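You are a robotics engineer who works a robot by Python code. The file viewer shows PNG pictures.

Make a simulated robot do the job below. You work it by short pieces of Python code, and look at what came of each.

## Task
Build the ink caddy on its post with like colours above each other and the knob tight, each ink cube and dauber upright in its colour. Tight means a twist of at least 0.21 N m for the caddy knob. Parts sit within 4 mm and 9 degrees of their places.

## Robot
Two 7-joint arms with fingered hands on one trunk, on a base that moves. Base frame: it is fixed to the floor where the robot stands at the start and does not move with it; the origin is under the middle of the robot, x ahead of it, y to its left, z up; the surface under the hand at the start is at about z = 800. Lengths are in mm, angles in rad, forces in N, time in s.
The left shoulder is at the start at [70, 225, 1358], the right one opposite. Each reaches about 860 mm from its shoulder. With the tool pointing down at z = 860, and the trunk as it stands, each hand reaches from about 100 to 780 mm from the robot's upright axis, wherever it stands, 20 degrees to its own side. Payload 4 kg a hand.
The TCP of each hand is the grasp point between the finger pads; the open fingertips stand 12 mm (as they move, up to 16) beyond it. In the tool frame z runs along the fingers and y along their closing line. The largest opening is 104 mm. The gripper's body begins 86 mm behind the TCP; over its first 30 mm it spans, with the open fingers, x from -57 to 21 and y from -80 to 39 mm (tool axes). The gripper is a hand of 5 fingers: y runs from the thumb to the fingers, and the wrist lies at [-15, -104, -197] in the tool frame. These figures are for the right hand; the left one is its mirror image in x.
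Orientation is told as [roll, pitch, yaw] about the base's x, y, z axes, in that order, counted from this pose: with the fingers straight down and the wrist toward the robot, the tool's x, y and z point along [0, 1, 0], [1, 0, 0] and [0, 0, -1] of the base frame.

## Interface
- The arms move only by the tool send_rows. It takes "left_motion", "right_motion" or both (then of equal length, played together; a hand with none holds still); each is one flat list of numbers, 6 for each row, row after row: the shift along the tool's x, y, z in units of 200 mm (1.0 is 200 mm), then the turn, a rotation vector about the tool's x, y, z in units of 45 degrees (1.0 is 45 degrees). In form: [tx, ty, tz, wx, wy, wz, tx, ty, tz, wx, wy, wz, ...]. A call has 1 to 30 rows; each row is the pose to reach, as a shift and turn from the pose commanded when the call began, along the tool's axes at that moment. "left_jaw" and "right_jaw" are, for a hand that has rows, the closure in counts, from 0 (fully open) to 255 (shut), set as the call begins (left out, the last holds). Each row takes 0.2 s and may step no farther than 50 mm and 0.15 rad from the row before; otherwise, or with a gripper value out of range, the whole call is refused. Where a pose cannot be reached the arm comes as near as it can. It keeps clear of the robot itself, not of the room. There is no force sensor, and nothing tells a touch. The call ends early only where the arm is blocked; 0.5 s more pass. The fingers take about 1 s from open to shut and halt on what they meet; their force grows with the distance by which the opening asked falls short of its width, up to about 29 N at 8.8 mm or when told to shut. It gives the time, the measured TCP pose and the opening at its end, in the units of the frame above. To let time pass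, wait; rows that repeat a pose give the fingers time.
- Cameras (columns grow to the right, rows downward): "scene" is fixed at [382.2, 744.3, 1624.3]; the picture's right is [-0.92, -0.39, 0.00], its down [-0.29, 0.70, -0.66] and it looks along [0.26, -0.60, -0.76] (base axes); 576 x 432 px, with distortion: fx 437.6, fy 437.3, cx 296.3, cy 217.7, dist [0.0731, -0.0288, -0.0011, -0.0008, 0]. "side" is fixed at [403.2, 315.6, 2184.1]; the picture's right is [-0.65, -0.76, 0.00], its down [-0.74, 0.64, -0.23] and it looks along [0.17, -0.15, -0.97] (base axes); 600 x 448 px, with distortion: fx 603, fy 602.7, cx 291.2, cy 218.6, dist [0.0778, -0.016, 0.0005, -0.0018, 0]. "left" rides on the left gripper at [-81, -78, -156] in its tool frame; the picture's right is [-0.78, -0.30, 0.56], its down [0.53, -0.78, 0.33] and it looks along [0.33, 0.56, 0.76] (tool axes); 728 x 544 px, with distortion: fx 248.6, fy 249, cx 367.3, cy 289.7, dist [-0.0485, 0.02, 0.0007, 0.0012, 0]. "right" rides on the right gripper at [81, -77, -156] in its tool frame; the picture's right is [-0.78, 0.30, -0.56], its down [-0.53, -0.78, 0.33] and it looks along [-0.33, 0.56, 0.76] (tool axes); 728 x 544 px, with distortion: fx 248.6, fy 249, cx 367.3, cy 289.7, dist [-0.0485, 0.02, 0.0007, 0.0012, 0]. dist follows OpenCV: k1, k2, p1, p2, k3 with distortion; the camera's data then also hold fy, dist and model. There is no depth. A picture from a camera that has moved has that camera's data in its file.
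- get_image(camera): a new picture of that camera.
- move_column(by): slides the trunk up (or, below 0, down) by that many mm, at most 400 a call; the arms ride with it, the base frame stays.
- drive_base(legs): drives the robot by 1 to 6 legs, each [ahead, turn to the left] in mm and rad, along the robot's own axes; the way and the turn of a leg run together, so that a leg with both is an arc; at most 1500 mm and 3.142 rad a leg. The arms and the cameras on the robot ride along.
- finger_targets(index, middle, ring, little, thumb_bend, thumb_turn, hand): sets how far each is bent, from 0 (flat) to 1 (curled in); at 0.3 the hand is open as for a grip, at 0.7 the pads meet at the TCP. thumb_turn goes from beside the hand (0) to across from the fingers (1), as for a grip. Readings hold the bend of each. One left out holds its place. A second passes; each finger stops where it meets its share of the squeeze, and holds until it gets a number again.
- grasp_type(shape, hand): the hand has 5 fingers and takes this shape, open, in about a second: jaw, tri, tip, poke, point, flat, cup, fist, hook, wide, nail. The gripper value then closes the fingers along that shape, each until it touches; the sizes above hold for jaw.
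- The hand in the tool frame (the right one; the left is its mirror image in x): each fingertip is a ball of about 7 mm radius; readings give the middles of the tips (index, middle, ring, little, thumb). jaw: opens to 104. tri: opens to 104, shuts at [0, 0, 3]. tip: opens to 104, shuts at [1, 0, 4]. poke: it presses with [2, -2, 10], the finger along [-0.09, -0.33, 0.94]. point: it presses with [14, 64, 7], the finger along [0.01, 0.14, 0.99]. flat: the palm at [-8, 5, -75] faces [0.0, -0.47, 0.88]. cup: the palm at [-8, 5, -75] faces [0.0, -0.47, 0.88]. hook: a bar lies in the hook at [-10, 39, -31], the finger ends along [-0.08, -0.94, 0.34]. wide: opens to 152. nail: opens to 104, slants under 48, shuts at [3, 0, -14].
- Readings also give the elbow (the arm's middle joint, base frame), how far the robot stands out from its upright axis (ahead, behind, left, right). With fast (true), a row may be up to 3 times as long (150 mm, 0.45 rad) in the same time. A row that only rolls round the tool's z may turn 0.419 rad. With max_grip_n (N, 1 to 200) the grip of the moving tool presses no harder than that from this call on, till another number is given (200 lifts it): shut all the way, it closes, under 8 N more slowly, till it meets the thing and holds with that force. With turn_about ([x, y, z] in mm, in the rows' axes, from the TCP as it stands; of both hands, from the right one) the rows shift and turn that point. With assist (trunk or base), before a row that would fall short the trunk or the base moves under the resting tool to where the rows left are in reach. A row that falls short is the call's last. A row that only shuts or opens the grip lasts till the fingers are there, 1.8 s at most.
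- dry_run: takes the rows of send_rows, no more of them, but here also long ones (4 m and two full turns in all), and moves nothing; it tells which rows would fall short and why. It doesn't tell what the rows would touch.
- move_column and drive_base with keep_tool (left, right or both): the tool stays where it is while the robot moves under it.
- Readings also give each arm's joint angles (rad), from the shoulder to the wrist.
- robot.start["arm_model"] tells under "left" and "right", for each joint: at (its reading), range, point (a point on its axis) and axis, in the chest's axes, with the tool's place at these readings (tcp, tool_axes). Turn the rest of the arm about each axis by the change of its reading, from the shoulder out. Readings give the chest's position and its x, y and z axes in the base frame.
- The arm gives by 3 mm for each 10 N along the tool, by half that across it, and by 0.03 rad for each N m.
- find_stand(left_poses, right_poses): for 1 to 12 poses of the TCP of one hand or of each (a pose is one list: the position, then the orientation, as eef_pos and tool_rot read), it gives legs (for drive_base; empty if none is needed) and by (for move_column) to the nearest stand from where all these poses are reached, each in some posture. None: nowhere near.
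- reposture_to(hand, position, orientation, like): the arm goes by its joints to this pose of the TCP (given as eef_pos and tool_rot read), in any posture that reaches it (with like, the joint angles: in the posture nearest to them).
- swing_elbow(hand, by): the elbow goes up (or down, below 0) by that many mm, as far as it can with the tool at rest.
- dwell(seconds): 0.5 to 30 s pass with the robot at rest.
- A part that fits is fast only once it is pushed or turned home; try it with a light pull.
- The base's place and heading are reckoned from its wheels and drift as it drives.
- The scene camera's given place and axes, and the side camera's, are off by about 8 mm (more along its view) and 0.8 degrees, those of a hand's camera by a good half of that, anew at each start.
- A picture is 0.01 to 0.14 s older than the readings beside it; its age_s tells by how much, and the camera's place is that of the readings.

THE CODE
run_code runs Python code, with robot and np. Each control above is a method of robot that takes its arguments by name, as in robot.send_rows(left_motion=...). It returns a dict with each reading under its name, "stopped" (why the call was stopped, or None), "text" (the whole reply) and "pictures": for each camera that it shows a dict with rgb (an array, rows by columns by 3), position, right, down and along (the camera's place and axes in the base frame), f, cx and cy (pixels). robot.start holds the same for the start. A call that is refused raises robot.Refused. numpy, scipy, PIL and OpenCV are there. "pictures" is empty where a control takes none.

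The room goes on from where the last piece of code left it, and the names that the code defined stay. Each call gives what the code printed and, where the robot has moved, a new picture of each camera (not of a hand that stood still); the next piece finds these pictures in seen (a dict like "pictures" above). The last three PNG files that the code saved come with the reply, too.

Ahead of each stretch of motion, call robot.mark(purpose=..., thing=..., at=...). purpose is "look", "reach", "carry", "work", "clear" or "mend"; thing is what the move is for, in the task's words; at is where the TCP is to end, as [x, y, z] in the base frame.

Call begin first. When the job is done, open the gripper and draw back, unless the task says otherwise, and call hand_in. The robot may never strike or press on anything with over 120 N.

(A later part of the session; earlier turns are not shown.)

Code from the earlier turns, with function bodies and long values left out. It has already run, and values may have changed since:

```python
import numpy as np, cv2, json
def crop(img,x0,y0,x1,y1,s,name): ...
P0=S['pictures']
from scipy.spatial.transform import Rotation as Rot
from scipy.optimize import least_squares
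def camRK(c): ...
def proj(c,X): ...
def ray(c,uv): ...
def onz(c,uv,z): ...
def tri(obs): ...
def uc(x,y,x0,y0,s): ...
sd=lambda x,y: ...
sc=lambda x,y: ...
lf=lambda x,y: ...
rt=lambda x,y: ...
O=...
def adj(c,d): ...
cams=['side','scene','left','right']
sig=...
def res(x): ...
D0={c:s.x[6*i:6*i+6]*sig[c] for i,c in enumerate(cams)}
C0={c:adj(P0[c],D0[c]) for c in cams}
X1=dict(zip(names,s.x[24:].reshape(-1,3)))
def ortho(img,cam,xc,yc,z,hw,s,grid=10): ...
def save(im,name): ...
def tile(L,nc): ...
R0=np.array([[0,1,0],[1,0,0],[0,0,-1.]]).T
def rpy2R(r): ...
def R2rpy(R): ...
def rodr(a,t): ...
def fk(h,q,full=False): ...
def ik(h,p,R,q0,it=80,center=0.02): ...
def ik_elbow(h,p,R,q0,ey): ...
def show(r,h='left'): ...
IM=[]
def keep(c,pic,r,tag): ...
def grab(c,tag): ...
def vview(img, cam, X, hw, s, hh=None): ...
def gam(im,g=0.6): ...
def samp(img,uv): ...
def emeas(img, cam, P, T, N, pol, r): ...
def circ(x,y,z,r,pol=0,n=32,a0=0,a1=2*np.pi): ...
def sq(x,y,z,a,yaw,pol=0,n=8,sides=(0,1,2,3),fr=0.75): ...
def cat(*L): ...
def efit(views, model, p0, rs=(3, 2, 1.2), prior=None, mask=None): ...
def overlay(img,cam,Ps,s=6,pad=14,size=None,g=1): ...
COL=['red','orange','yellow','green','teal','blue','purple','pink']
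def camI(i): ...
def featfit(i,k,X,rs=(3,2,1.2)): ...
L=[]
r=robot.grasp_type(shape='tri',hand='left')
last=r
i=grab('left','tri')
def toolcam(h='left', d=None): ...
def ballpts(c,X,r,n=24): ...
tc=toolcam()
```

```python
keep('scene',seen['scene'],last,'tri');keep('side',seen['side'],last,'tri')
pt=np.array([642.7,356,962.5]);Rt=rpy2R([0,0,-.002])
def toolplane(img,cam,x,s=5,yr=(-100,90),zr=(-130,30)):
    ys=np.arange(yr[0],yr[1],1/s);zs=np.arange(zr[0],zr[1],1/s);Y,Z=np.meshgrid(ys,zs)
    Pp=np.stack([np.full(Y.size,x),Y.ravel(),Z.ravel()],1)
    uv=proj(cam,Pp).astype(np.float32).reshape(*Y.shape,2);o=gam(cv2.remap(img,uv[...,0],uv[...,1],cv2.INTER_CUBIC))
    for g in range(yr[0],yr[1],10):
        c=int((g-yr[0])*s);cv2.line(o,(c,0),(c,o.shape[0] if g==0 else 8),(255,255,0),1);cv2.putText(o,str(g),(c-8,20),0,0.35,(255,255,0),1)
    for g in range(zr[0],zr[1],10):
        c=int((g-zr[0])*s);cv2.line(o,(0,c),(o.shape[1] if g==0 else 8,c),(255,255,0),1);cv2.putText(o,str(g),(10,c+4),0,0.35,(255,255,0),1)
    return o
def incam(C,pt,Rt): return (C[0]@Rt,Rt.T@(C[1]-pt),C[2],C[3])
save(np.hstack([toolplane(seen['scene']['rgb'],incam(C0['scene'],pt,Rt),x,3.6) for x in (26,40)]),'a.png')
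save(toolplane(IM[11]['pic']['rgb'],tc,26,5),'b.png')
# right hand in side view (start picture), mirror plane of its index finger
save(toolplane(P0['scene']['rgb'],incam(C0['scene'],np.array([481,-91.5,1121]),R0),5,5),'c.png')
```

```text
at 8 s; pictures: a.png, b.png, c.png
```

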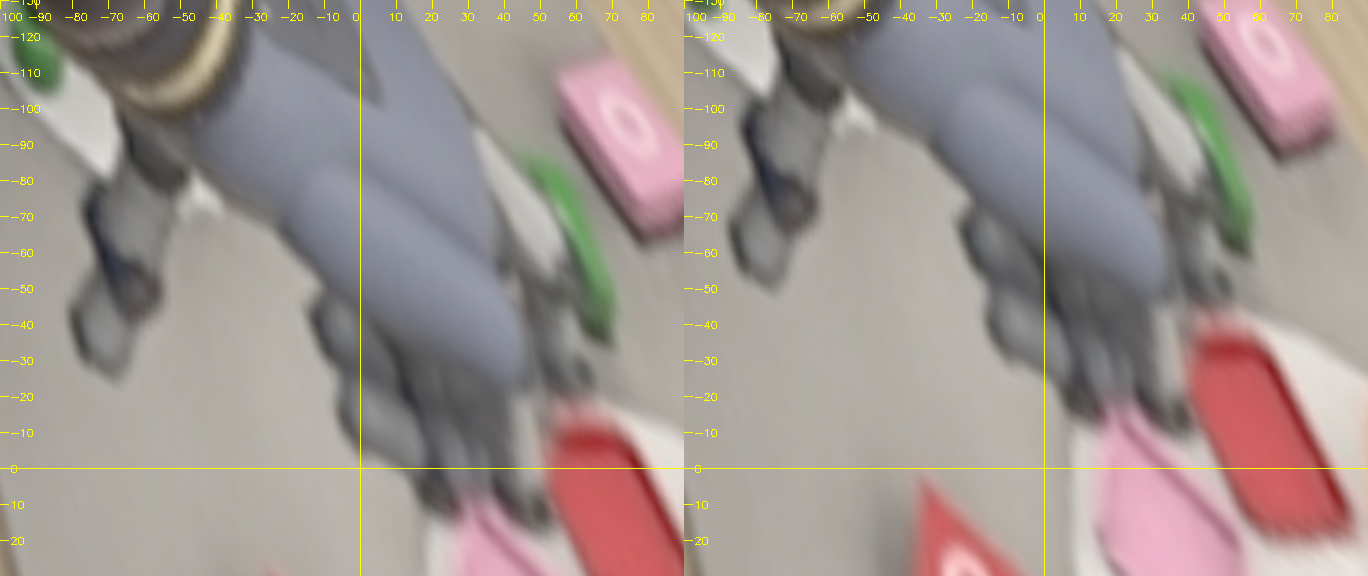

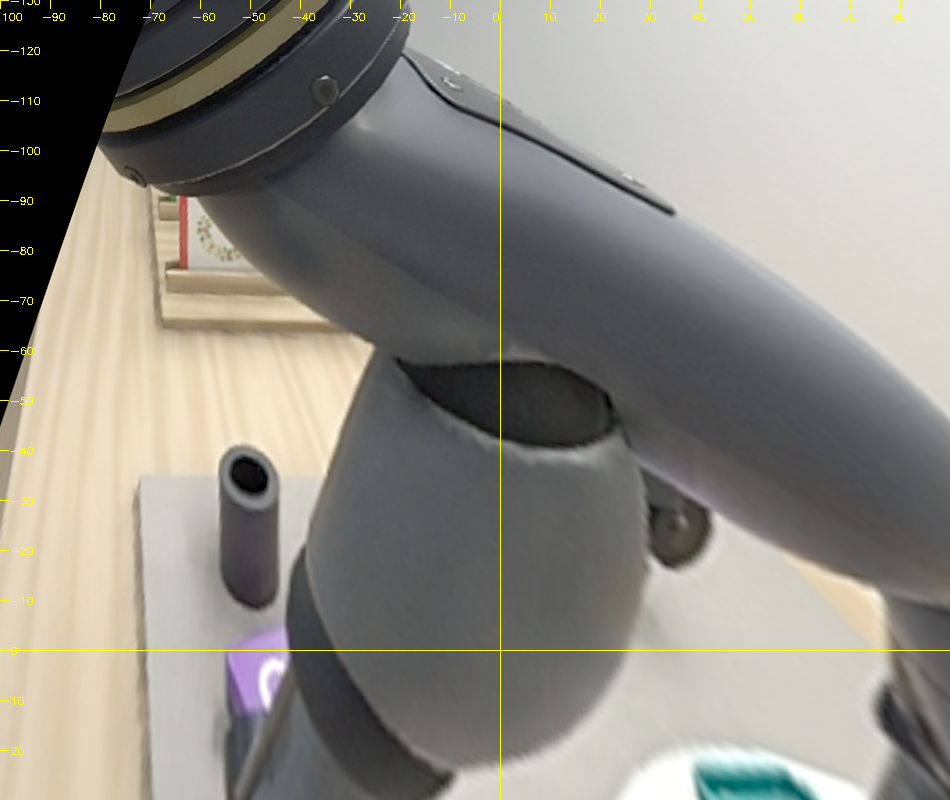

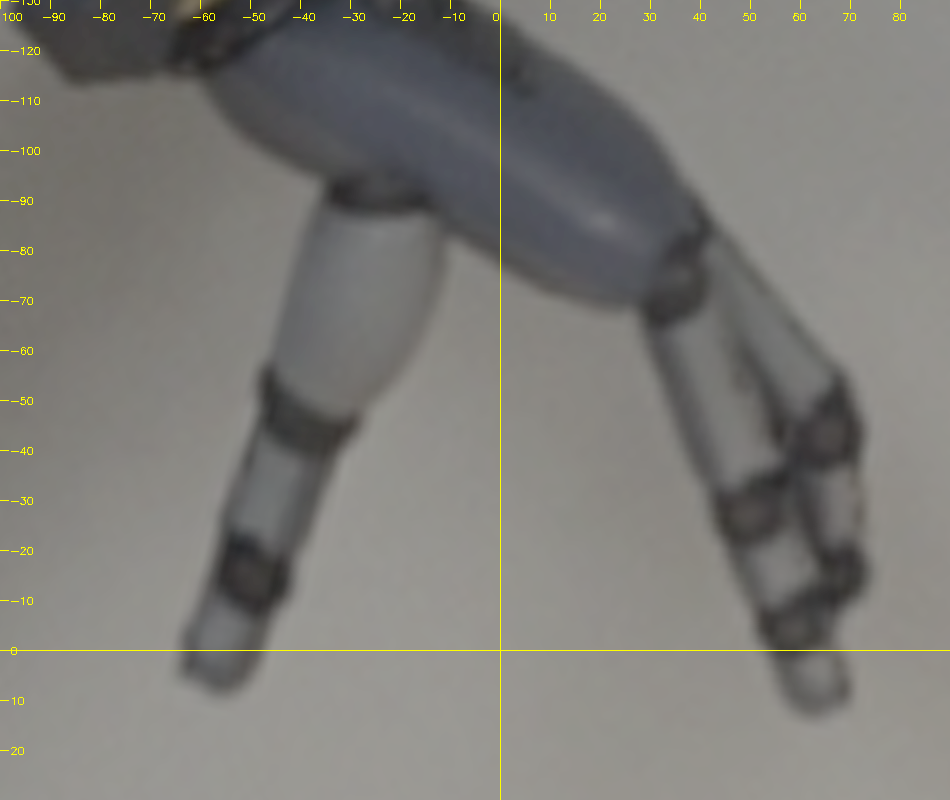

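```python
from scipy.sparse import lil_matrix
def nominal(h):
    Rs=[];ps=[]
    for m in IM:
        if m['cam']==h:
            R,p,_,_=camRK(m['pic']);Rt=rpy2R(m['r'][h+'_tool_rot']);Rs.append(R@Rt);ps.append(Rt.T@(p-np.array(m['r'][h+'_eef_pos'])))
    p0=np.array([-81,-77.6,-156.2])*([1,1,1] if h=='left' else [-1,1,1])
    return Rot.from_matrix(np.array(Rs)).mean().as_matrix(),(np.sum(ps,0)+4*p0)/(len(ps)+4)
def toolmeas(i,nom=None):
    m=IM[i];h=m['cam'];Rn,pn=nom or nominal(h);R,p,_,_=camRK(m['pic'])
    R1=rpy2R(m['r'][h+'_tool_rot']);R2=R.T@Rn;Rt=Rot.from_matrix(np.array([R1,R2])).mean().as_matrix()
    return (np.array(m['r'][h+'_eef_pos'])+p-Rt@pn)/2,Rt
OBS={}  # (image,landmark)->(uv,sigma)
LM={k:v.copy() for k,v in X1.items() if not k.startswith('mat') and k!='posttop'}
i0={'side':0,'scene':1,'left':2,'right':3}
for k,o in O.items():
    if k in LM:
        for c,uv in o.items(): OBS[(i0[c],k)]=(np.array(uv),0.25 if k[0] in 'cuh' else 0.7)
def addfeat(i,keys,rs=(1.5,1.2),shift=(0,0,0),sig=0.12,pic=None,verb=True):
    L=[];out=[]
    for k in keys:
        X=LM[k]+shift;C=camI(i)
        if ((X-C[1])@C[0][2])<50: continue
        u=proj(C,X)[0];H,W=IM[i]['pic']['rgb'].shape[:2]
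        if not(8<u[0]<W-8 and 8<u[1]<H-8) or np.linalg.norm(ray(C,u)[1][0]-(X-C[1])/np.linalg.norm(X-C[1]))>.01: continue
        p,inl,med,Ps=featfit(i,k,X,rs)
        if inl>=0.85 and med<0.2:
            OBS[(i,k)]=(proj(C,[p[0],p[1],X[2]])[0],sig);out.append('%s(%.1f,%.1f)'%(k,*(p[:2]-LM[k][:2])))
            L.append(overlay(IM[i]['pic']['rgb'],C,Ps,size=130,pad=6))
    if verb: print(i,' '.join(out))
    return L
fk_=[k for k in LM if k[0] in 'cuh']+['spacer']
L=addfeat(2,fk_)+addfeat(7,fk_,shift=(-.5,-2.4,0))+addfeat(9,fk_,shift=(-.8,-2,0))+addfeat(0,[k for k in fk_ if k[0] in 'ch'])
save(tile(L,10),'a.png')
MS={c:D0[c].copy() for c in cams};PRE=np.zeros(3);DP={}
GROUPS=[['c_'+c for c in COL],['u_'+c for c in COL],['d_'+c for c in COL]]
TIPS=[]
NPRE=7
def mount(h,d=None,nom=None):
    Rn,pn=nom or nominal(h);d=MS[h] if d is None else d;_,_,K,ds=camRK(P0[h])
    return Rot.from_rotvec(d[3:]).as_matrix()@Rn,pn+Rn.T@d[:3],K,ds
def camfrom(M,pt,Rt): return (M[0]@Rt.T,pt+Rt@M[1],M[2],M[3])
def BA(verb=True):
    global PRE
    ims=sorted({i for i,k in OBS});hi=[i for i in ims if IM[i]['cam'] in('left','right')];ks=sorted({k for i,k in OBS})
    nom={h:nominal(h) for h in('left','right')};TM={i:toolmeas(i,nom[IM[i]['cam']]) for i in hi}
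    sp=np.array([.6,.6,.6,.0012,.0012,.0012]);spre=np.array([3,3,.006])
    by={i:[k for k in ks if (i,k) in OBS] for i in ims};ki={k:j for j,k in enumerate(ks)}
    UV={i:np.array([OBS[(i,k)][0] for k in by[i]]) for i in ims};SG={i:np.array([OBS[(i,k)][1] for k in by[i]])[:,None] for i in ims}
    n1=27;n2=n1+6*len(hi);fixed={c:camRK(P0[c]) for c in('side','scene')};ho={i:n1+6*j for j,i in enumerate(hi)}
    def camsof(x):
        D={c:x[6*j:6*j+6]*sig[c] for j,c in enumerate(cams)};pre=x[24:27]*spre;Rp=rodr([0,0,1.],pre[2]);tp=np.r_[pre[:2],0]
        M={h:mount(h,D[h],nom[h]) for h in nom};C={};T={}
        for i in ims:
            c=IM[i]['cam']
            if i in ho:
                d=x[ho[i]:ho[i]+6]*sp;pt,Rt=TM[i];T[i]=(pt+d[:3],Rot.from_rotvec(d[3:]).as_matrix()@Rt);cc=camfrom(M[c],*T[i])
            else:
                R,p,K,ds=fixed[c];cc=(Rot.from_rotvec(D[c][3:]).as_matrix()@R,p+R.T@D[c][:3],K,ds)
            if i<NPRE or i not in ho: cc=(cc[0]@Rp.T,Rp@cc[1]+tp,cc[2],cc[3])
            C[i]=cc
        return C,D,M,T,pre
    G=[[ki[k] for k in g if k in ki] for g in GROUPS];G=[g for g in G if len(g)>1]
    def f(x):
        C,D,M,_,_=camsof(x);X=x[n2:].reshape(-1,3);r=[x[:n2]]
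        for i in ims:
            e=((proj(C[i],X[[ki[k] for k in by[i]]])-UV[i])/SG[i]).ravel();r.append(np.sign(e)*np.sqrt(2*4*(np.sqrt(1+e*e/4)-1)))
        for g in G: r.append((X[g,2]-X[g,2].mean())/0.15)
        for Xt,uv,s_ in TIPS: r.append((proj(M['left'],Xt)[0]-uv)/s_)
        return np.concatenate(r)
    x0=np.concatenate([MS[c]/sig[c] for c in cams]+[PRE/spre]+[DP.get(i,np.zeros(6)) for i in hi]+[LM[k] for k in ks])
    s=least_squares(f,x0,max_nfev=12)
    C,D,M,T,PRE=camsof(s.x);MS.update(D)
    for i in ims: IM[i]['C']=C[i]
    for i in hi: DP[i]=s.x[ho[i]:ho[i]+6];IM[i]['T']=T[i]
    for k in ks: LM[k]=s.x[n2+3*ki[k]:n2+3*ki[k]+3].copy()
    sdv=np.sqrt(np.diag(np.linalg.pinv(s.jac.T@s.jac)))
    if verb:
        print('chi2',round(2*s.cost),'dof',len(s.fun)-len(s.x),'pre',PRE*[1,1,1000],'left mount',M['left'][1],MS['left']*[1,1,1,1e3,1e3,1e3],'sd',sdv[12:18]*sig['left']*[1,1,1,1e3,1e3,1e3])
        print('pose devs',{i:(DP[i]*[.6,.6,.6,1.2,1.2,1.2]).round(1).tolist() for i in hi[-6:]})
    return {k:sdv[n2+3*ki[k]:n2+3*ki[k]+3] for k in ks}
sdl=BA()
for k in LM: print(k,LM[k],sdl[k])
```

```text
2 c_yellow(1.1,-0.3) c_pink(1.1,0.2) c_green(0.9,0.3) c_teal(0.4,0.2) c_red(0.6,0.6) c_blue(0.6,0.0) c_purple(0.4,0.1) c_orange(0.1,-0.1) hubL(0.6,0.4) hubS(0.2,0.6) u_red(0.8,1.0) u_pink(0.9,0.9) u_purple(0.9,0.9) u_blue(0.9,1.3) u_teal(0.9,1.0) u_green(0.8,0.9) u_yellow(0.8,0.6) u_orange(0.9,0.6)
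7 c_yellow(-0.6,-3.7) c_pink(-0.0,-3.5) c_green(0.1,-3.1) hubL(0.3,-2.9) hubS(-0.8,-2.2) u_red(-0.8,-2.2) u_pink(-0.6,-2.3) u_purple(-0.9,-1.9) u_teal(-0.4,-1.8) u_green(-0.5,-2.0) u_yellow(-0.2,-2.2) u_orange(-0.5,-2.2) spacer(0.8,-2.7)
9 c_yellow(-1.0,-2.9) c_pink(-0.5,-2.8) c_green(-0.6,-2.3) c_red(-0.5,-2.1) hubL(-0.5,-2.3) hubS(-1.2,-1.8) u_red(-1.1,-1.8) u_pink(-0.9,-1.8) u_purple(-1.0,-1.6) u_blue(-0.6,-1.2) u_teal(-0.8,-1.6) u_green(-0.9,-1.7) u_yellow(-0.7,-1.8) u_orange(-0.9,-1.8) spacer(-0.4,-2.5)
0 c_yellow(0.3,-0.6) c_pink(0.2,-0.5) c_green(0.4,-0.2) c_teal(0.3,-0.7) c_red(0.4,-0.1) c_blue(0.2,-0.4) c_purple(0.1,-0.2) hubL(0.4,-0.0) hubS(0.3,-0.2)
chi2 61 dof 202 pre [-1.38 -2.12 -0.38] left mount [ -81.53  -77.82 -153.26] [ 2.26  1.55  1.76 -2.12 -3.98 -2.37] sd [2.23 2.13 3.01 2.22 2.02 2.42]
pose devs {2: [-0.1, -0.1, 0.1, 0.1, -0.2, -0.1], 3: [0.0, 0.0, 0.1, 0.2, 0.2, 0.1], 7: [0.2, -0.4, -0.3, -0.2, 0.6, 0.6], 9: [-0.2, 0.4, 0.1, 0.0, -0.3, -0.7]}
c_yellow [842.84 122.77 823.71] [3.29 2.42 3.99]
c_pink [852.83 231.59 823.73] [3.31 2.41 3.99]
c_green [801.5  252.82 823.66] [3.09 2.38 3.99]
c_teal [633.74  39.21 823.7 ] [2.7  2.43 3.99]
c_red [656.72 344.43 823.7 ] [2.67 2.44 3.99]
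c_blue [651.95 416.85 823.7 ] [2.69 2.63 3.99]
c_purple [627.49 468.63 823.68] [2.68 2.8  3.99]
c_orange [686.64 511.09 823.68] [2.85 2.99 3.99]
hubL [781.54 373.83 822.66] [3.04 2.59 4.02]
hubS [680.22 168.92 818.96] [2.73 2.27 4.01]
u_red [738.18 176.57 824.7 ] [2.89 2.29 3.97]
u_pink [726.54 133.49 824.68] [2.87 2.31 3.97]
u_purple [687.83 111.12 824.7 ] [2.77 2.31 3.97]
u_blue [644.72 122.65 824.66] [2.67 2.28 3.97]
u_teal [622.37 161.4  824.73] [2.62 2.24 3.97]
u_green [633.99 204.58 824.69] [2.62 2.24 3.97]
u_yellow [672.7  226.85 824.73] [2.7  2.27 3.97]
u_orange [715.89 215.23 824.69] [2.81 2.28 3.97]
d_orange [830.06  34.73 856.9 ] [3.44 2.63 3.93]
d_blue [829.73 -21.96 856.91] [3.49 2.77 3.93]
d_pink [828.57 -78.2  856.91] [3.54 2.95 3.93]
d_green [ 828.45 -134.18  856.91] [3.64 3.27 3.93]
d_teal [754.94  35.54 856.91] [3.14 2.55 3.93]
d_yellow [754.26 -20.52 856.91] [3.18 2.69 3.93]
d_red [753.87 -77.61 856.91] [3.24 2.88 3.93]
d_purple [ 753.23 -133.81  856.91] [3.35 3.2  3.93]
knob [788.63 516.98 827.14] [3.7  3.25 5.85]
spacer [629.19 518.74 846.26] [2.72 3.04 3.96]
at 8 s; pictures: a.png
```

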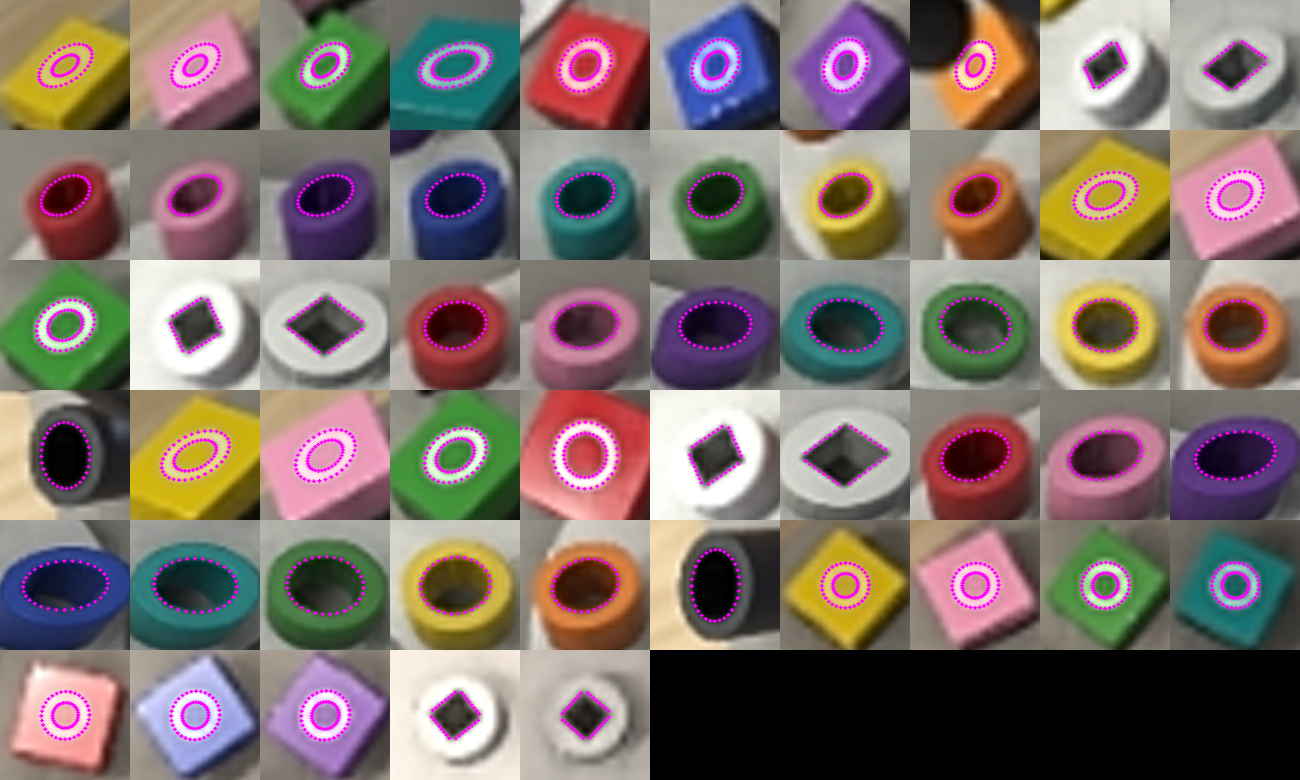

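```python
def vis_sides(x,y,a,yaw,c,m=0.08):
    out=[]
    for k in range(4):
        b=yaw+k*np.pi/2;n=np.array([np.cos(b),np.sin(b),0]);v=c[1]-np.array([x,y,815])-n*a/2
        if n@v/np.linalg.norm(v)>m: out.append(k)
    return out
CY={'red':39,'orange':10,'yellow':9,'green':13,'teal':22,'blue':-3,'purple':17,'pink':-11}
def V(i): return (IM[i]['pic']['rgb'],camI(i))
L=[]
for c in COL:
    X=LM['c_'+c];ii=[i for i in (0,2,7,9) if (i,'c_'+c) in OBS] or [0];y0=np.radians(CY[c])
    md=lambda p,cc:sq(X[0],X[1],X[2]-.3,p[1],p[0],0)
    p,inl,med=efit([V(i) for i in ii],md,[y0,30],(1.5,1,1));CY[c]=np.degrees(p[0])
    out=''
    if len(ii)>2:
        def md2(q,cc):
            vs=vis_sides(X[0],X[1],30,p[0],cc,.15)
            return cat(sq(X[0],X[1],X[2]-q[0],30,p[0],-1,sides=vs),sq(X[0],X[1],X[2]-q[1],q[2],p[0],1,sides=vs))
        q,i2,m2=efit([V(i) for i in ii[1:]],md2,[13,21,28],(2,1.2,1.2),[5,5,1]);out=(q,i2,m2)
        L.append(overlay(*V(ii[-1]),np.vstack([md(p,0)[0],md2(q,camI(ii[-1]))[0]]),size=330))
    print(c,ii,round(CY[c],1),p[1].round(2),inl,round(med,2),out)
L=L[:4]
def vplane(): pass
H=LM['hubL']
def traymd(p,cc):  # x,y,yaw,R pocket,outer,z rim,plate R,z plate
    return cat(*[sq(p[0]+p[3]*np.cos(p[2]+k*np.pi/4),p[1]+p[3]*np.sin(p[2]+k*np.pi/4),p[5],p[4],p[2]+k*np.pi/4,1,n=6,sides=[s for s in range(4) if s not in vis_sides(H[0]+66*np.cos(k*np.pi/4),H[1]+66*np.sin(k*np.pi/4),37,k*np.pi/4,cc,-.05)]) for k in range(8)],
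      *[sq(p[0]+p[3]*np.cos(p[2]+k*np.pi/4),p[1]+p[3]*np.sin(p[2]+k*np.pi/4),p[7],p[4],p[2]+k*np.pi/4,1,n=6,sides=vis_sides(H[0]+66*np.cos(k*np.pi/4),H[1]+66*np.sin(k*np.pi/4),37,k*np.pi/4,cc,.05)) for k in range(8)],
      circ(p[0],p[1],p[7],p[6],-1,n=60))
p,inl,med=efit([V(i) for i in (2,7,9)],traymd,[H[0],H[1],-.015,66,37,813,92,807],(2,1.5,1))
print('tray',p,p[2],inl,med);TL=p.copy()
save(np.vstack([tile(L,4)[:,:1320],cv2.resize(np.hstack([overlay(*V(7),traymd(p,camI(7))[0],size=660,pad=3),ortho(*V(9),H[0]-30,H[1]-40,p[5],55,6)]),(1320,660))]),'a.png')
```

```text
red [0, 2, 9] 36.6 29.07 0.9791666666666666 0.17 (array([12.44, 20.85, 29.98]), 0.8333333333333334, 0.09644601976123052)
orange [0, 2] 10.6 29.7 0.875 0.12 
yellow [0, 2, 7, 9] 10.3 30.06 0.984375 0.16 (array([12.76, 21.27, 29.27]), 1.0, 0.05432575517235727)
green [0, 2, 7, 9] 12.5 30.12 0.9453125 0.14 (array([13.12, 20.8 , 29.82]), 0.825, 0.09583139570321753)
teal [0, 2] 22.7 29.55 0.765625 0.11 
blue [0, 2] -4.6 28.91 1.0 0.1 
purple [0, 2] 16.8 28.96 0.96875 0.16 
pink [0, 2, 7, 9] -11.6 30.03 0.9765625 0.11 (array([12.98, 21.64, 28.46]), 0.9583333333333334, 0.0590349507584485)
tray [781.25 373.74  -0.01  66.3   37.13 810.99  92.05 806.9 ] -0.014828464829215253 0.8774104683195593 0.12969171622669914
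at 8 s; pictures: a.png
```

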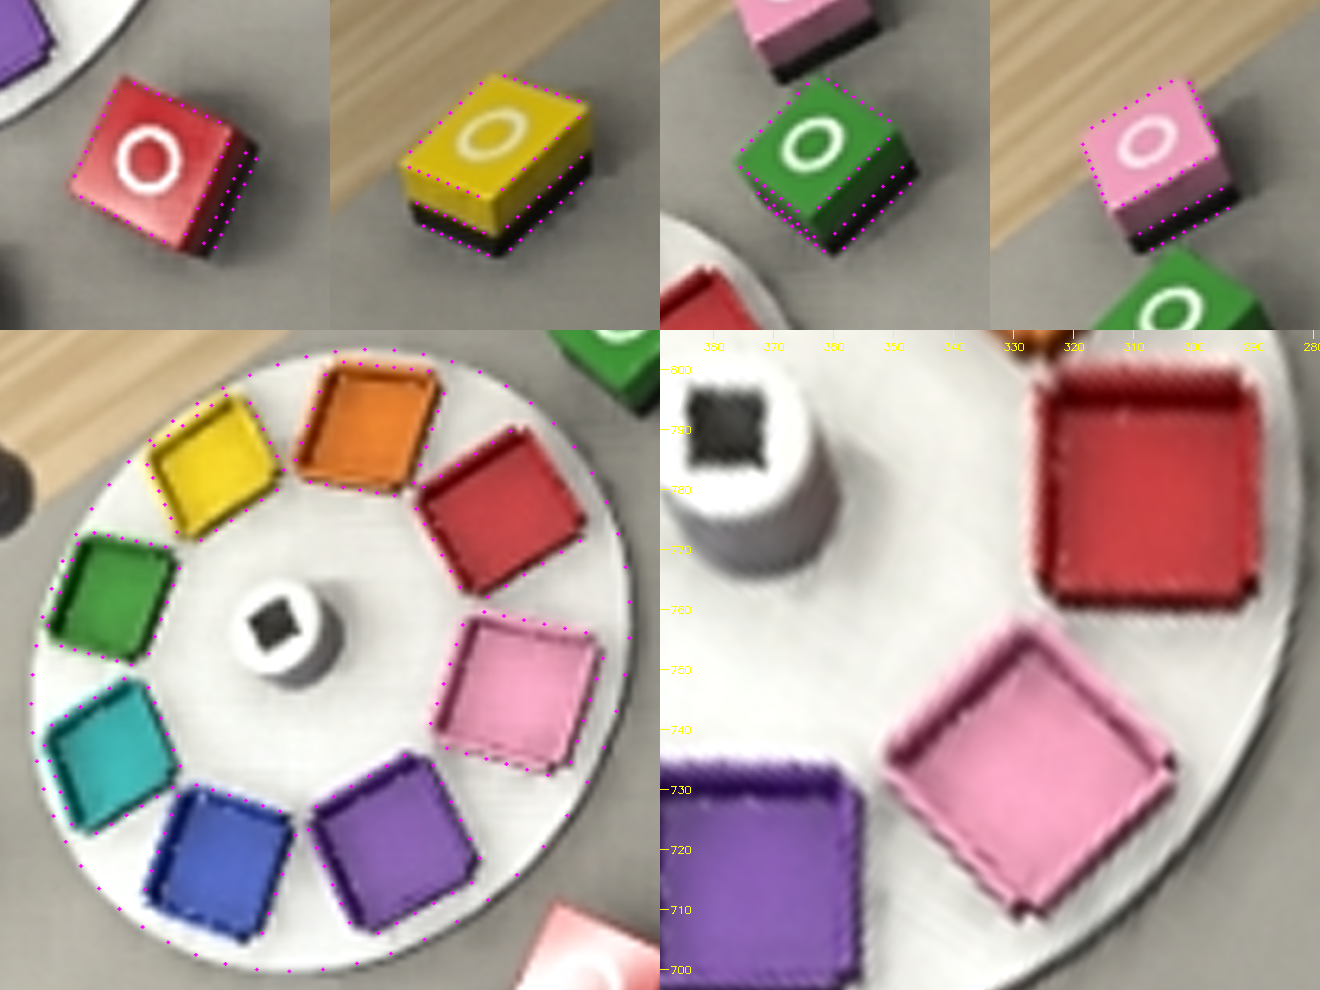

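```python
from scipy.ndimage import gaussian_filter1d
CMD=[np.array([642.6,355.9,962.7]),rpy2R([0.001,-0.001,-0.002])]
HIST=[]
def Ryaw(yaw,tilt=0,pitch=0):
    # yaw in degrees; tilt about the closing line (positive lifts the little-finger side); pitch about tool x
    return rpy2R([0,0,np.radians(yaw)])@rodr([0,1.,0],np.radians(tilt))@rodr([1.,0,0],np.radians(pitch))
def plan(way,vmax=40,acc=14,wmax=0.135,rnd=12,vend=None,slow=None):
    # way: list of (p,R); rounded polyline with a smooth speed profile; slow=(length,speed) for the last stretch
    W=[tuple(CMD)]+[(np.array(p,float),R) for p,R in way];P=[];Q=[];qacc=np.zeros(3)
    rv=[np.zeros(3)]+[Rot.from_matrix(w[1]@W[0][1].T).as_rotvec() for w in W[1:]]
    for j in range(len(W)-1):
        d=max(np.linalg.norm(W[j+1][0]-W[j][0]),np.linalg.norm(rv[j+1]-rv[j])*vmax/wmax,1e-3);n=max(int(d*4),1)
        t=(np.arange(n)/n)[:,None];P.append(W[j][0]+t*(W[j+1][0]-W[j][0]));Q.append(rv[j]+t*(rv[j+1]-rv[j]))
    A=np.hstack([np.vstack(P+[W[-1][0]]),np.vstack(Q+[rv[-1]])]);n=len(A)
    if len(W)>2 and rnd>0:
        k=min(n-1,int(rnd*4*3));B=np.vstack([2*A[0]-A[k:0:-1],A,2*A[-1]-A[-2:-k-2:-1]])
        ker=np.hanning(2*min(int(rnd*4*1.5),k)+1);ker/=ker.sum()
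        A=np.stack([np.convolve(B[:,j],ker,'same') for j in range(6)],1)[k:k+n]
    ds=np.maximum(np.linalg.norm(np.diff(A[:,:3],axis=0),axis=1),np.linalg.norm(np.diff(A[:,3:],axis=0),axis=1)*vmax/wmax)+1e-9
    s=np.r_[0,np.cumsum(ds)];Lt=s[-1];sm=(s[1:]+s[:-1])/2
    v=np.minimum(vmax,np.minimum(np.sqrt(2*acc*sm),np.sqrt(2*acc*(Lt-sm))))
    if slow: v=np.minimum(v,np.sqrt(slow[1]**2+2*acc*np.clip(Lt-slow[0]-sm,0,None)))
    t=np.r_[0,np.cumsum(ds/v)];N=max(1,int(np.ceil(t[-1]-.05)));tt=np.arange(1,N+1)/N*t[-1]
    O=np.stack([np.interp(tt,t,A[:,j]) for j in range(6)],1)
    return [(o[:3],Rot.from_rotvec(o[3:]).as_matrix()@W[0][1]) for o in O]
def rows(poses):
    pc,Rc=CMD
    return [float(round(v,6)) for p,R in poses for v in np.r_[Rc.T@(p-pc)/200,Rot.from_matrix(Rc.T@R).as_rotvec()/(np.pi/4)]]
def jaw(gap): return int(round(np.clip(255*(1-gap/103.),0,255)))
def send(poses,gap=None,force=None,quiet=False,**kw):
    global last
    while poses:
        ch,poses=poses[:30],poses[30:]
        if gap is not None: kw['left_jaw']=jaw(gap)
        if force: kw['max_grip_n']=force
        r=robot.send_rows(left_motion=rows(ch),**kw);last=r
        CMD[0],CMD[1]=ch[-1][0].copy(),ch[-1][1].copy()
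        e=np.array(r['left_eef_pos'])-CMD[0];er=Rot.from_matrix(rpy2R(r['left_tool_rot'])@CMD[1].T).as_rotvec()*1000
        HIST.append((CMD[0].copy(),CMD[1].copy(),e,er))
        if not quiet or r['stopped']: print('t',r['time_s'],'n',len(ch),'cmd',CMD[0],'err',e,er.round(0),'gap',r['left_finger_gap'],'elbow',r['left_elbow'],'chestz',r['chest position'][2],'STOP '+str(r['stopped']) if r['stopped'] else '')
        if r['stopped'] or np.linalg.norm(e)>8: print(r['text']);raise RuntimeError('stopped')
    return r
def go(way,gap=None,force=None,**kw): return send(plan(way,**kw),gap,force)
def grip(gap,force=None): return send([tuple(CMD)],gap,force)
def dry(way,**kw):
    ps=plan(way,**kw);d=robot.dry_run(left_motion=rows(ps[:30]));print(len(ps),d['text'][:600]);return d
def snap(tag,c='left'):
    i=grab(c,tag);IM[i]['cmd']=(CMD[0].copy(),CMD[1].copy())
    if c=='left': IM[i]['T']=toolmeas(i);IM[i]['C']=camfrom(mount('left'),*IM[i]['T'])
    else: IM[i]['C']=IM[{'side':0,'scene':1,'right':10}[c]].get('C') or camI({'side':0,'scene':1,'right':10}[c])
    return i
print(Ryaw(0,10)@[40,0,0])
X=LM['c_red'];hv=[X[0],X[1],862]
dry([(hv,Ryaw(CY['red']))])
robot.mark(purpose='reach',thing='red ink cube',at=[float(X[0]),float(X[1]),821])
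r=go([(hv,Ryaw(CY['red']))],gap=46);print(r['left_fingertips'],r['left_bend'])
i=snap('hover red');print(i)
L=addfeat(i,fk_,rs=(3,2,1.2));save(tile(L,10),'a.png')
```

```text
[ 0.   39.39  6.95]
8 every row is in reach
left fingertips at the last pose, as now bent (base frame): [[708.0, 371.0, 859.0], [699.0, 386.0, 858.0], [636.0, 360.0, 912.0], [627.0, 369.0, 917.0], [609.0, 309.0, 860.0]]
t 10.2 n 8 cmd [656.72 344.43 862.  ] err [-0.22 -0.03 -1.  ] [-3.  4.  1.] gap 46.3 elbow [271.1, 357.4, 974.8] chestz 1278.4 
[[-8.9, 30.4, 3.8], [8.7, 29.7, 4.5], [24.7, -6.2, -54.4], [35.7, -9.0, -61.7], [-0.6, -31.2, 3.0]] [0.52, 0.52, 0.95, 0.96, 0.53, 1.0]
14
14 c_pink(2.1,2.0) c_green(1.9,1.9) c_red(1.6,1.8) hubL(1.5,2.1) u_red(2.1,1.5) u_yellow(1.9,1.6) u_orange(2.0,1.6)
at 10 s; pictures: scene, left, side, a.png
```

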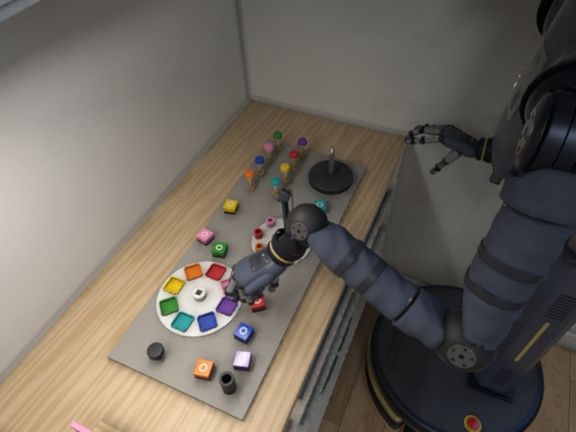

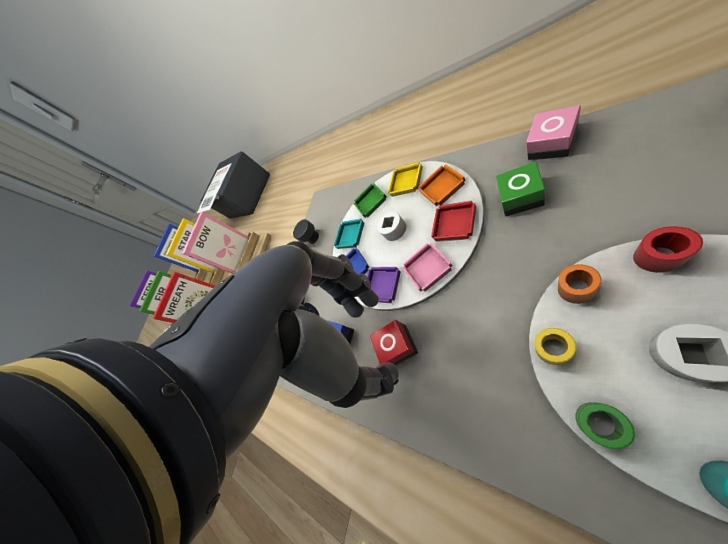

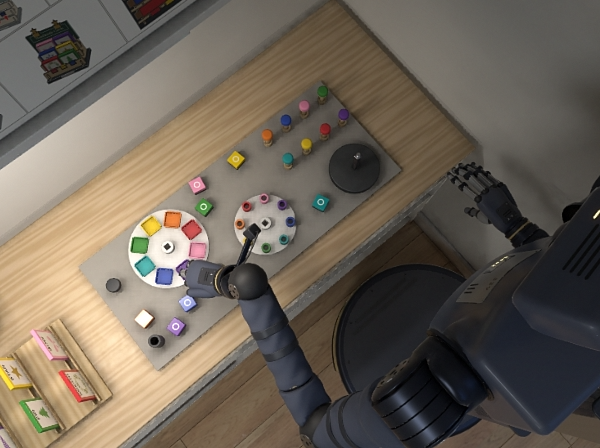

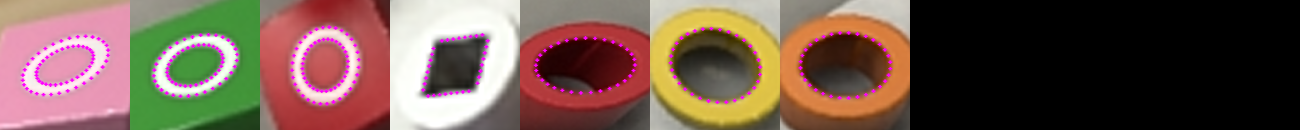

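```python
sdl=BA()
addfeat(14,fk_);sdl=BA()
print(LM['c_red'],sdl['c_red'],LM['hubL'])
M=mount('left')
def tipsov(j,size=700): return overlay(IM[j]['pic']['rgb'],mount('left'),np.vstack([ballpts(mount('left'),np.array(IM[j]['r']['left_fingertips'][t]),7) for t in (0,1,4)]),size=size,g=.6)
save(np.hstack([tipsov(14),tipsov(11)]),'a.png')
```

```text
chi2 67 dof 216 pre [-1.11 -2.33  0.15] left mount [ -79.25  -79.05 -153.75] [ 0.53  3.67  1.49 -2.38 -3.93 -2.08] sd [1.78 1.32 2.16 1.99 1.76 2.35]
pose devs {2: [-0.1, -0.2, 0.2, 0.1, -0.1, -0.1], 3: [0.0, 0.1, 0.1, 0.2, 0.2, 0.1], 7: [0.3, -0.3, -0.3, -0.3, 0.7, 1.1], 9: [-0.0, 0.6, 0.2, -0.1, -0.2, -0.2], 14: [-0.2, -0.2, -0.2, 0.4, -0.4, -1.1]}
14 c_pink(0.0,0.0) c_green(-0.0,0.0) c_red(0.0,0.0) hubL(-0.1,0.0) u_red(-0.0,-0.0) u_yellow(0.0,0.0) u_orange(0.0,0.0)
chi2 67 dof 216 pre [-1.11 -2.33  0.15] left mount [ -79.25  -79.05 -153.75] [ 0.53  3.67  1.49 -2.38 -3.93 -2.08] sd [1.78 1.32 2.16 1.99 1.76 2.35]
pose devs {2: [-0.1, -0.2, 0.2, 0.1, -0.1, -0.1], 3: [0.0, 0.1, 0.1, 0.2, 0.2, 0.1], 7: [0.3, -0.3, -0.3, -0.3, 0.7, 1.1], 9: [-0.0, 0.6, 0.2, -0.1, -0.2, -0.2], 14: [-0.2, -0.2, -0.2, 0.4, -0.3, -1.1]}
[655.63 346.92 824.45] [1.12 1.09 3.02] [780.27 376.43 823.5 ]
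at 10 s; pictures: a.png
```

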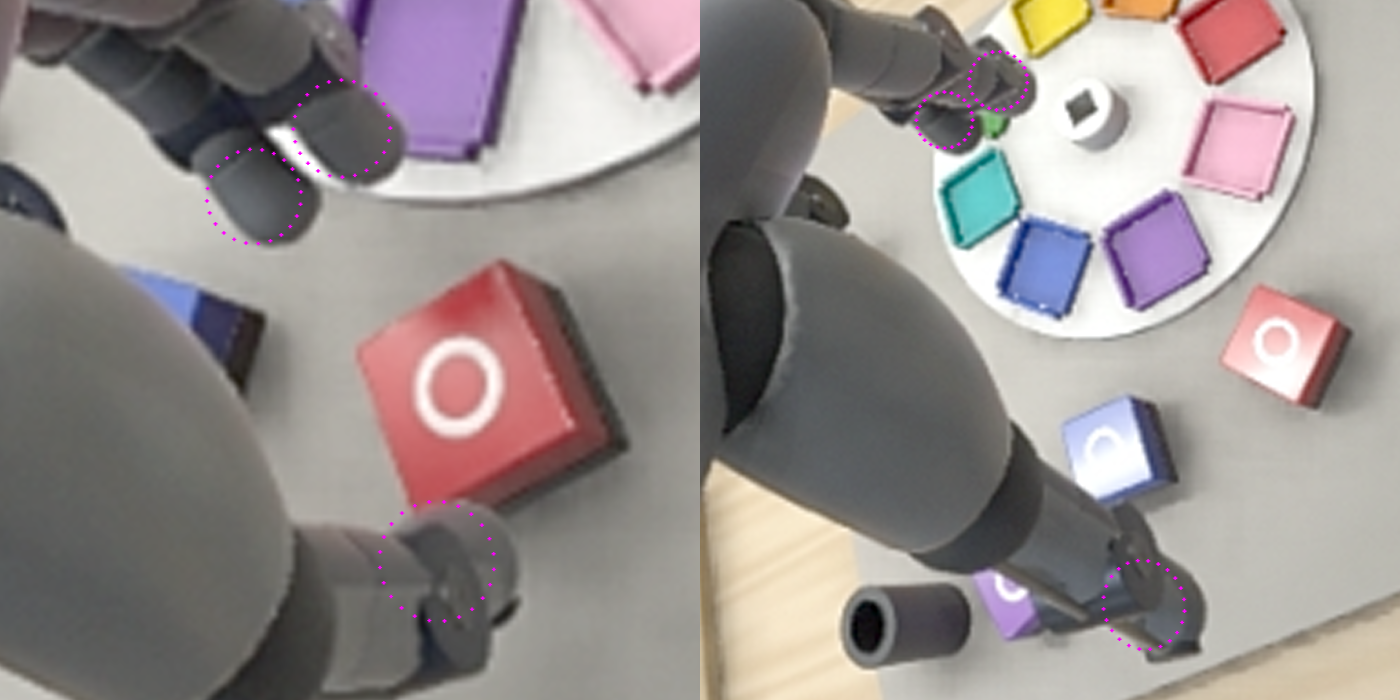

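```python
M=mount('left');ft=IM[14]['r']['left_fingertips']
for t,d in((0,(2.3,1.0)),(1,(2.8,.3)),(4,(2.6,.6))): TIPS.append((np.array(ft[t]),proj(M,np.array(ft[t]))[0]+d,0.9))
sdl=BA();print(LM['c_red'],sdl['c_red'],LM['hubL'])
X=LM['c_red']
p,inl,med=efit([V(14)],lambda p,cc:sq(X[0],X[1],X[2]-.3,p[1],p[0],0),[np.radians(CY['red']),30],(1.5,1,1));print(np.degrees(p[0]),p[1],inl)
CY['red']=np.degrees(p[0])
```

```text
chi2 69 dof 222 pre [-0.96 -2.34  0.18] left mount [ -78.64  -78.69 -156.13] [-1.38  2.92  0.08 -2.22 -3.9  -2.14] sd [0.51 0.58 1.43 1.96 1.72 2.3 ]
pose devs {2: [-0.1, -0.2, 0.1, 0.1, -0.1, -0.2], 3: [0.0, 0.1, 0.1, 0.2, 0.2, 0.1], 7: [0.2, -0.3, -0.4, -0.3, 0.8, 1.1], 9: [-0.1, 0.6, 0.2, -0.1, -0.1, -0.2], 14: [-0.0, -0.2, -0.1, 0.4, -0.4, -1.1]}
[655.72 347.48 827.19] [0.67 0.83 1.56] [780.19 376.96 826.24]
37.802858608350526 29.130376827232997 0.90625
at 10 s; pictures: none, as the robot has not moved
```

```python
ZG=823.2
X=LM['c_red'];R=Ryaw(CY['red'])
go([((X[0],X[1],845),R),((X[0],X[1],ZG),R)],rnd=6)
r=grip(0,10);print(r['left_fingertips'],r['left_bend'])
i=snap('grip red');print(i)
L=addfeat(i,[k for k in fk_ if k!='c_red'],rs=(2,1.2))
def cubefit(i,X,yaw,rs=(3,2,1.2)):
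    p,inl,med,Ps=featfit(i,'c_',X,rs)
    q,i2,m2=efit([V(i)],lambda q,cc:sq(p[0],p[1],X[2]-.3,q[1],q[0],0),[np.radians(yaw),29.6],(2,1.2,1),[1,.2])
    return np.array([p[0],p[1],X[2]]),np.degrees(q[0]),(round(inl,2),round(i2,2),round(q[1],1)),np.vstack([Ps,sq(p[0],p[1],X[2]-.3,q[1],q[0])[0]])
sdl=BA()
Xc,yw,qq,Ps=cubefit(i,LM['c_red'],CY['red']);print(Xc,LM['c_red'],yw,qq,'in tool',IM[i]['T'][1].T@(Xc-IM[i]['T'][0]))
save(np.hstack([overlay(*V(i),Ps,size=700,pad=30,g=.7),tipsov(i)]),'a.png')
```

```text
t 11.5 n 4 cmd [655.72 347.48 823.2 ] err [-1.02  0.72 -0.3 ] [-3.  2. -3.] gap 46.3 elbow [262.5, 349.5, 972.7] chestz 1278.4 
t 12.8 n 1 cmd [655.72 347.48 823.2 ] err [-1.02  0.62 -0.5 ] [-3.  2. -3.] gap 26.9 elbow [259.5, 348.3, 972.1] chestz 1278.4 
[[-7.7, 19.6, 5.2], [8.6, 18.9, 3.7], [25.4, -7.2, -55.8], [36.9, -7.7, -63.6], [-0.3, -22.2, 2.9]] [0.6, 0.61, 0.96, 0.97, 0.59, 1.0]
15
15 c_pink(2.3,0.1) c_green(1.7,0.4) hubL(1.5,1.5) u_yellow(0.5,0.2) u_orange(0.9,0.0)
chi2 73 dof 232 pre [-0.49 -2.25  0.08] left mount [ -78.66  -78.68 -155.98] [-1.43  3.08  0.4  -2.31 -3.69 -2.06] sd [0.5  0.56 1.32 1.93 1.64 2.29]
pose devs {2: [-0.1, -0.3, 0.1, -0.0, -0.0, -0.1], 3: [0.0, 0.1, 0.1, 0.2, 0.2, 0.1], 7: [0.3, -0.3, -0.4, -0.4, 0.7, 1.0], 9: [-0.1, 0.6, 0.4, -0.2, -0.2, -0.2], 14: [-0.0, -0.1, 0.4, 0.2, -0.7, -1.2], 15: [-0.2, -0.1, -0.6, 0.3, 0.5, 0.2]}
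[653.54 345.52 828.04] [655.68 347.52 828.04] 38.0617934151255 (1.0, 0.94, np.float64(29.1)) in tool [-0.26 -2.04 -5.38]
at 13 s; pictures: scene, left, side, a.png
```

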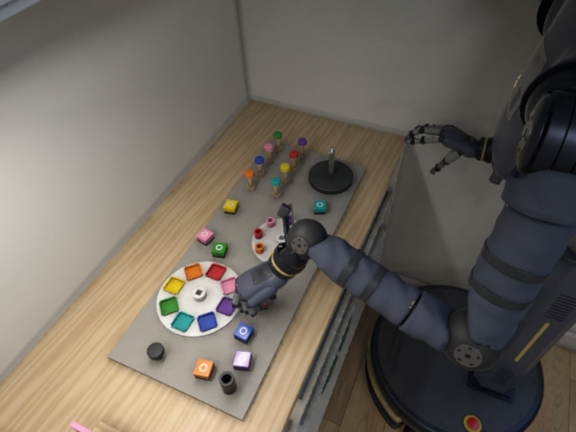

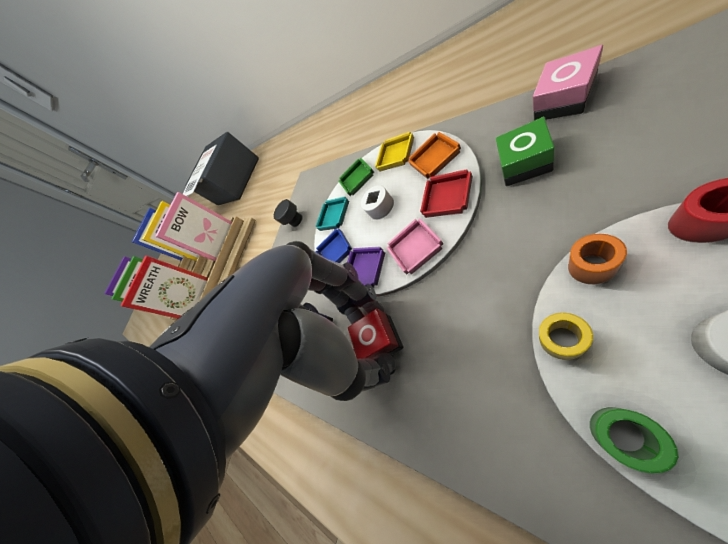

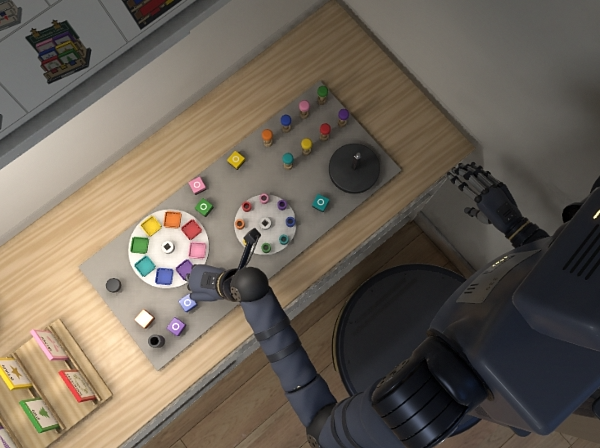

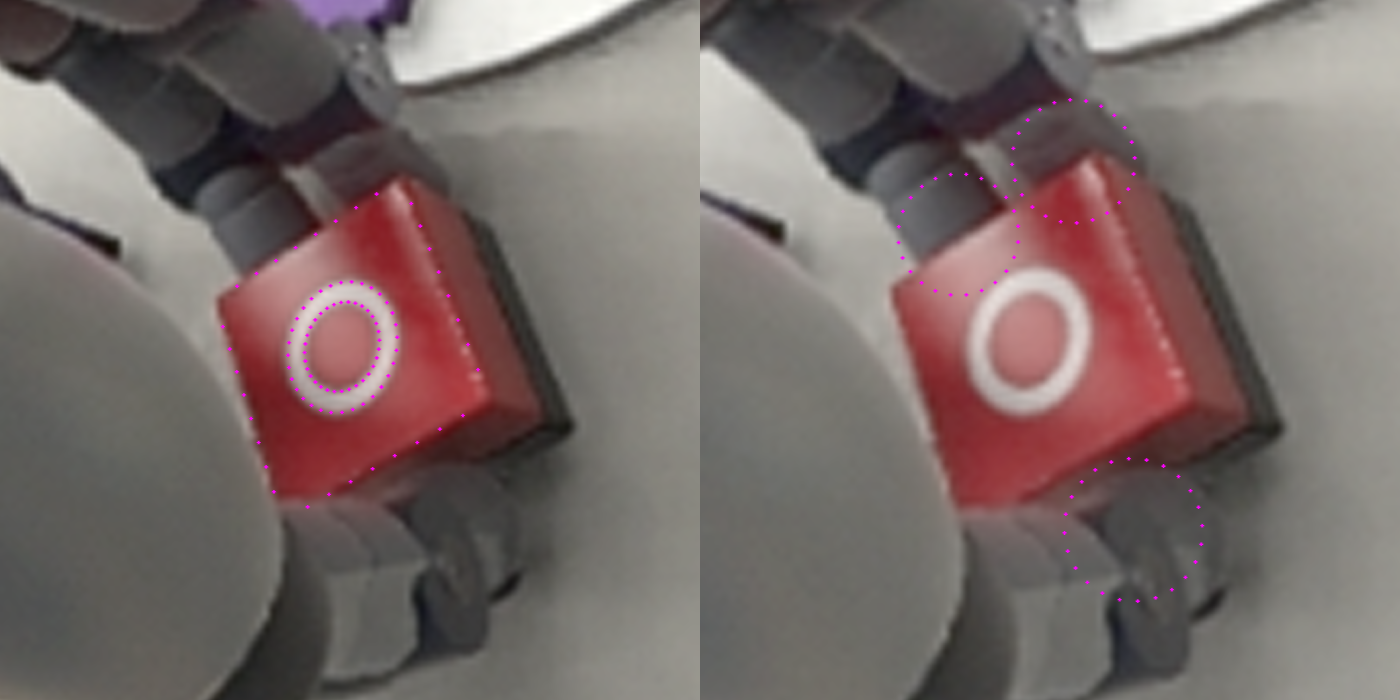

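```python
PA={'yellow':0,'green':45,'teal':90,'blue':135,'purple':180,'pink':-135,'red':-90,'orange':-45}
FILLED=set()
def traymodel(x,y,yaw,zh,cc,ref):
    parts=[]
    for c,a in PA.items():
        b=yaw+np.radians(a);b0=ref[2]+np.radians(a);px,py=x+66.3*np.cos(b),y+66.3*np.sin(b)
        if c in FILLED: continue
        def vs(m):
            out=[]
            for k in range(4):
                n=np.array([np.cos(b0+k*np.pi/2),np.sin(b0+k*np.pi/2),0]);v=cc[1]-np.array([ref[0]+66*np.cos(b0),ref[1]+66*np.sin(b0),ref[3]-14])-n*18.5
                if n@v/np.linalg.norm(v)>m: out.append(k)
            return out
        back=[s for s in range(4) if s not in vs(-.05)];front=vs(.05)
        if back: parts.append(sq(px,py,zh-11.4,37.1,b,1,n=6,sides=back))
        if front: parts.append(sq(px,py,zh-15.8,37.1,b,1,n=6,sides=front))
    return cat(*parts,circ(x,y,zh-15.8,92.05,-1,n=72),sq(x,y,zh,12.5,yaw,1))
def handmask(i):
    im=cv2.GaussianBlur(IM[i]['pic']['rgb'],(0,0),1).astype(int)
    m=((im.max(2)<85)&(im.max(2)-im.min(2)<22)).astype(np.uint8)
    m=cv2.morphologyEx(m,cv2.MORPH_OPEN,np.ones((9,9),np.uint8));return cv2.dilate(m,np.ones((7,7),np.uint8))>0
def trayfit(i,ref,rs=(2.5,1.5,1)):
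    md=lambda p,cc:traymodel(p[0],p[1],p[2],ref[3],cc,ref)
    p,inl,med=efit([V(i)+(handmask(i),)],md,ref[:3],rs)
    return np.r_[p,ref[3]],(round(inl,2),round(med,2)),md(p,camI(i))[0]
TR=np.r_[LM['hubL'][:2],-.015,LM['hubL'][2]]
for j in (14,15): print(trayfit(j,TR)[:2],np.degrees(trayfit(j,TR)[0][2]))
TR=trayfit(15,TR)[0]
def pocket(c): b=TR[2]+np.radians(PA[c]);return np.array([TR[0]+66.3*np.cos(b),TR[1]+66.3*np.sin(b)]),np.degrees(b)
def yawof(R): return np.degrees(np.arctan2(R[1,1],R[0,1]))
def inhand(i,Xc,yw): pt,Rt=IM[i]['T'];return Rt.T@(Xc-pt),yw-yawof(Rt)
HELD=inhand(15,Xc,yw);print(HELD)
pk,pa=pocket('red');yaw=pa+90-HELD[1];R=Ryaw(yaw);off=R@HELD[0]
tgt=np.r_[pk-off[:2],ZG+4.3];print(tgt,yaw)
robot.mark(purpose='carry',thing='red ink cube',at=[float(v) for v in tgt])
p0=CMD[0].copy()
r=go([(p0+[0,0,32],CMD[1]),(tgt+[0,0,30],R),(tgt+[0,0,11],R)],rnd=10);print(r['left_fingertips'])
i=snap('red over pocket')
L=addfeat(i,[k for k in fk_ if k!='c_red'],rs=(2,1.2));BA()
TR[3]=LM['hubL'][2];TR,qq,Pt=trayfit(i,TR);pt,Rt=IM[i]['T']
Xc,yw,q2,Ps=cubefit(i,pt+Rt@HELD[0],yawof(Rt)+HELD[1])
print('tray',TR,qq,'pocket',pocket('red'),'cube',Xc,yw,q2,inhand(i,Xc,yw))
save(np.hstack([overlay(*V(i),Pt,size=700,pad=5,g=.8),overlay(*V(i),Ps,size=700,pad=25,g=.8)]),'a.png')
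```

```text
(array([779.85, 377.01,  -0.01, 827.14]), (0.6, 0.24)) -0.7280625081070198
(array([779.75, 377.05,  -0.01, 827.14]), (0.64, 0.22)) -0.7694995820486092
(array([-0.26, -2.04, -5.38]), np.float64(0.4219696710769867))
[780.91 310.98 827.5 ] -1.1914692531255966
t 15.2 n 9 cmd [780.91 310.98 838.5 ] err [-0.71  0.02 -0.8 ] [-1.  0. -2.] gap 25.7 elbow [368.8, 374.2, 1011.0] chestz 1278.4 
[[-8.1, 18.1, 4.0], [8.7, 19.7, 3.2], [24.8, -5.6, -65.3], [37.5, -5.8, -70.9], [0.0, -21.5, 2.6]]
16 c_yellow(0.9,-0.6) c_pink(1.1,-0.4) c_green(1.0,-0.3) u_yellow(0.4,-0.2)
chi2 76 dof 240 pre [-0.44 -2.19 -0.12] left mount [ -78.79  -78.92 -156.27] [-1.44  3.27 -0.11 -2.93 -3.67 -1.72] sd [0.48 0.52 1.22 1.72 1.47 2.04]
pose devs {3: [0.0, 0.1, 0.1, 0.2, 0.2, 0.1], 7: [0.3, -0.3, -0.3, -0.3, 0.6, 0.9], 9: [0.1, 0.5, 0.5, -0.0, -0.2, -0.4], 14: [0.0, -0.1, 0.5, 0.1, -0.8, -1.5], 15: [-0.1, -0.1, -0.6, 0.3, 0.5, -0.0], 16: [-0.3, 0.1, -0.4, -0.2, -0.1, 0.8]}
tray [780.29 376.42  -0.01 827.62] (0.29, 0.3) pocket (array([779.49, 310.12]), np.float64(-90.69180606179)) cube [780.28 310.92 842.41] 0.7138958517628398 (1.0, 0.69, np.float64(29.0)) (array([ 0.14, -0.49, -5.38]), np.float64(1.955719394873268))
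at 15 s; pictures: scene, left, side, a.png
```

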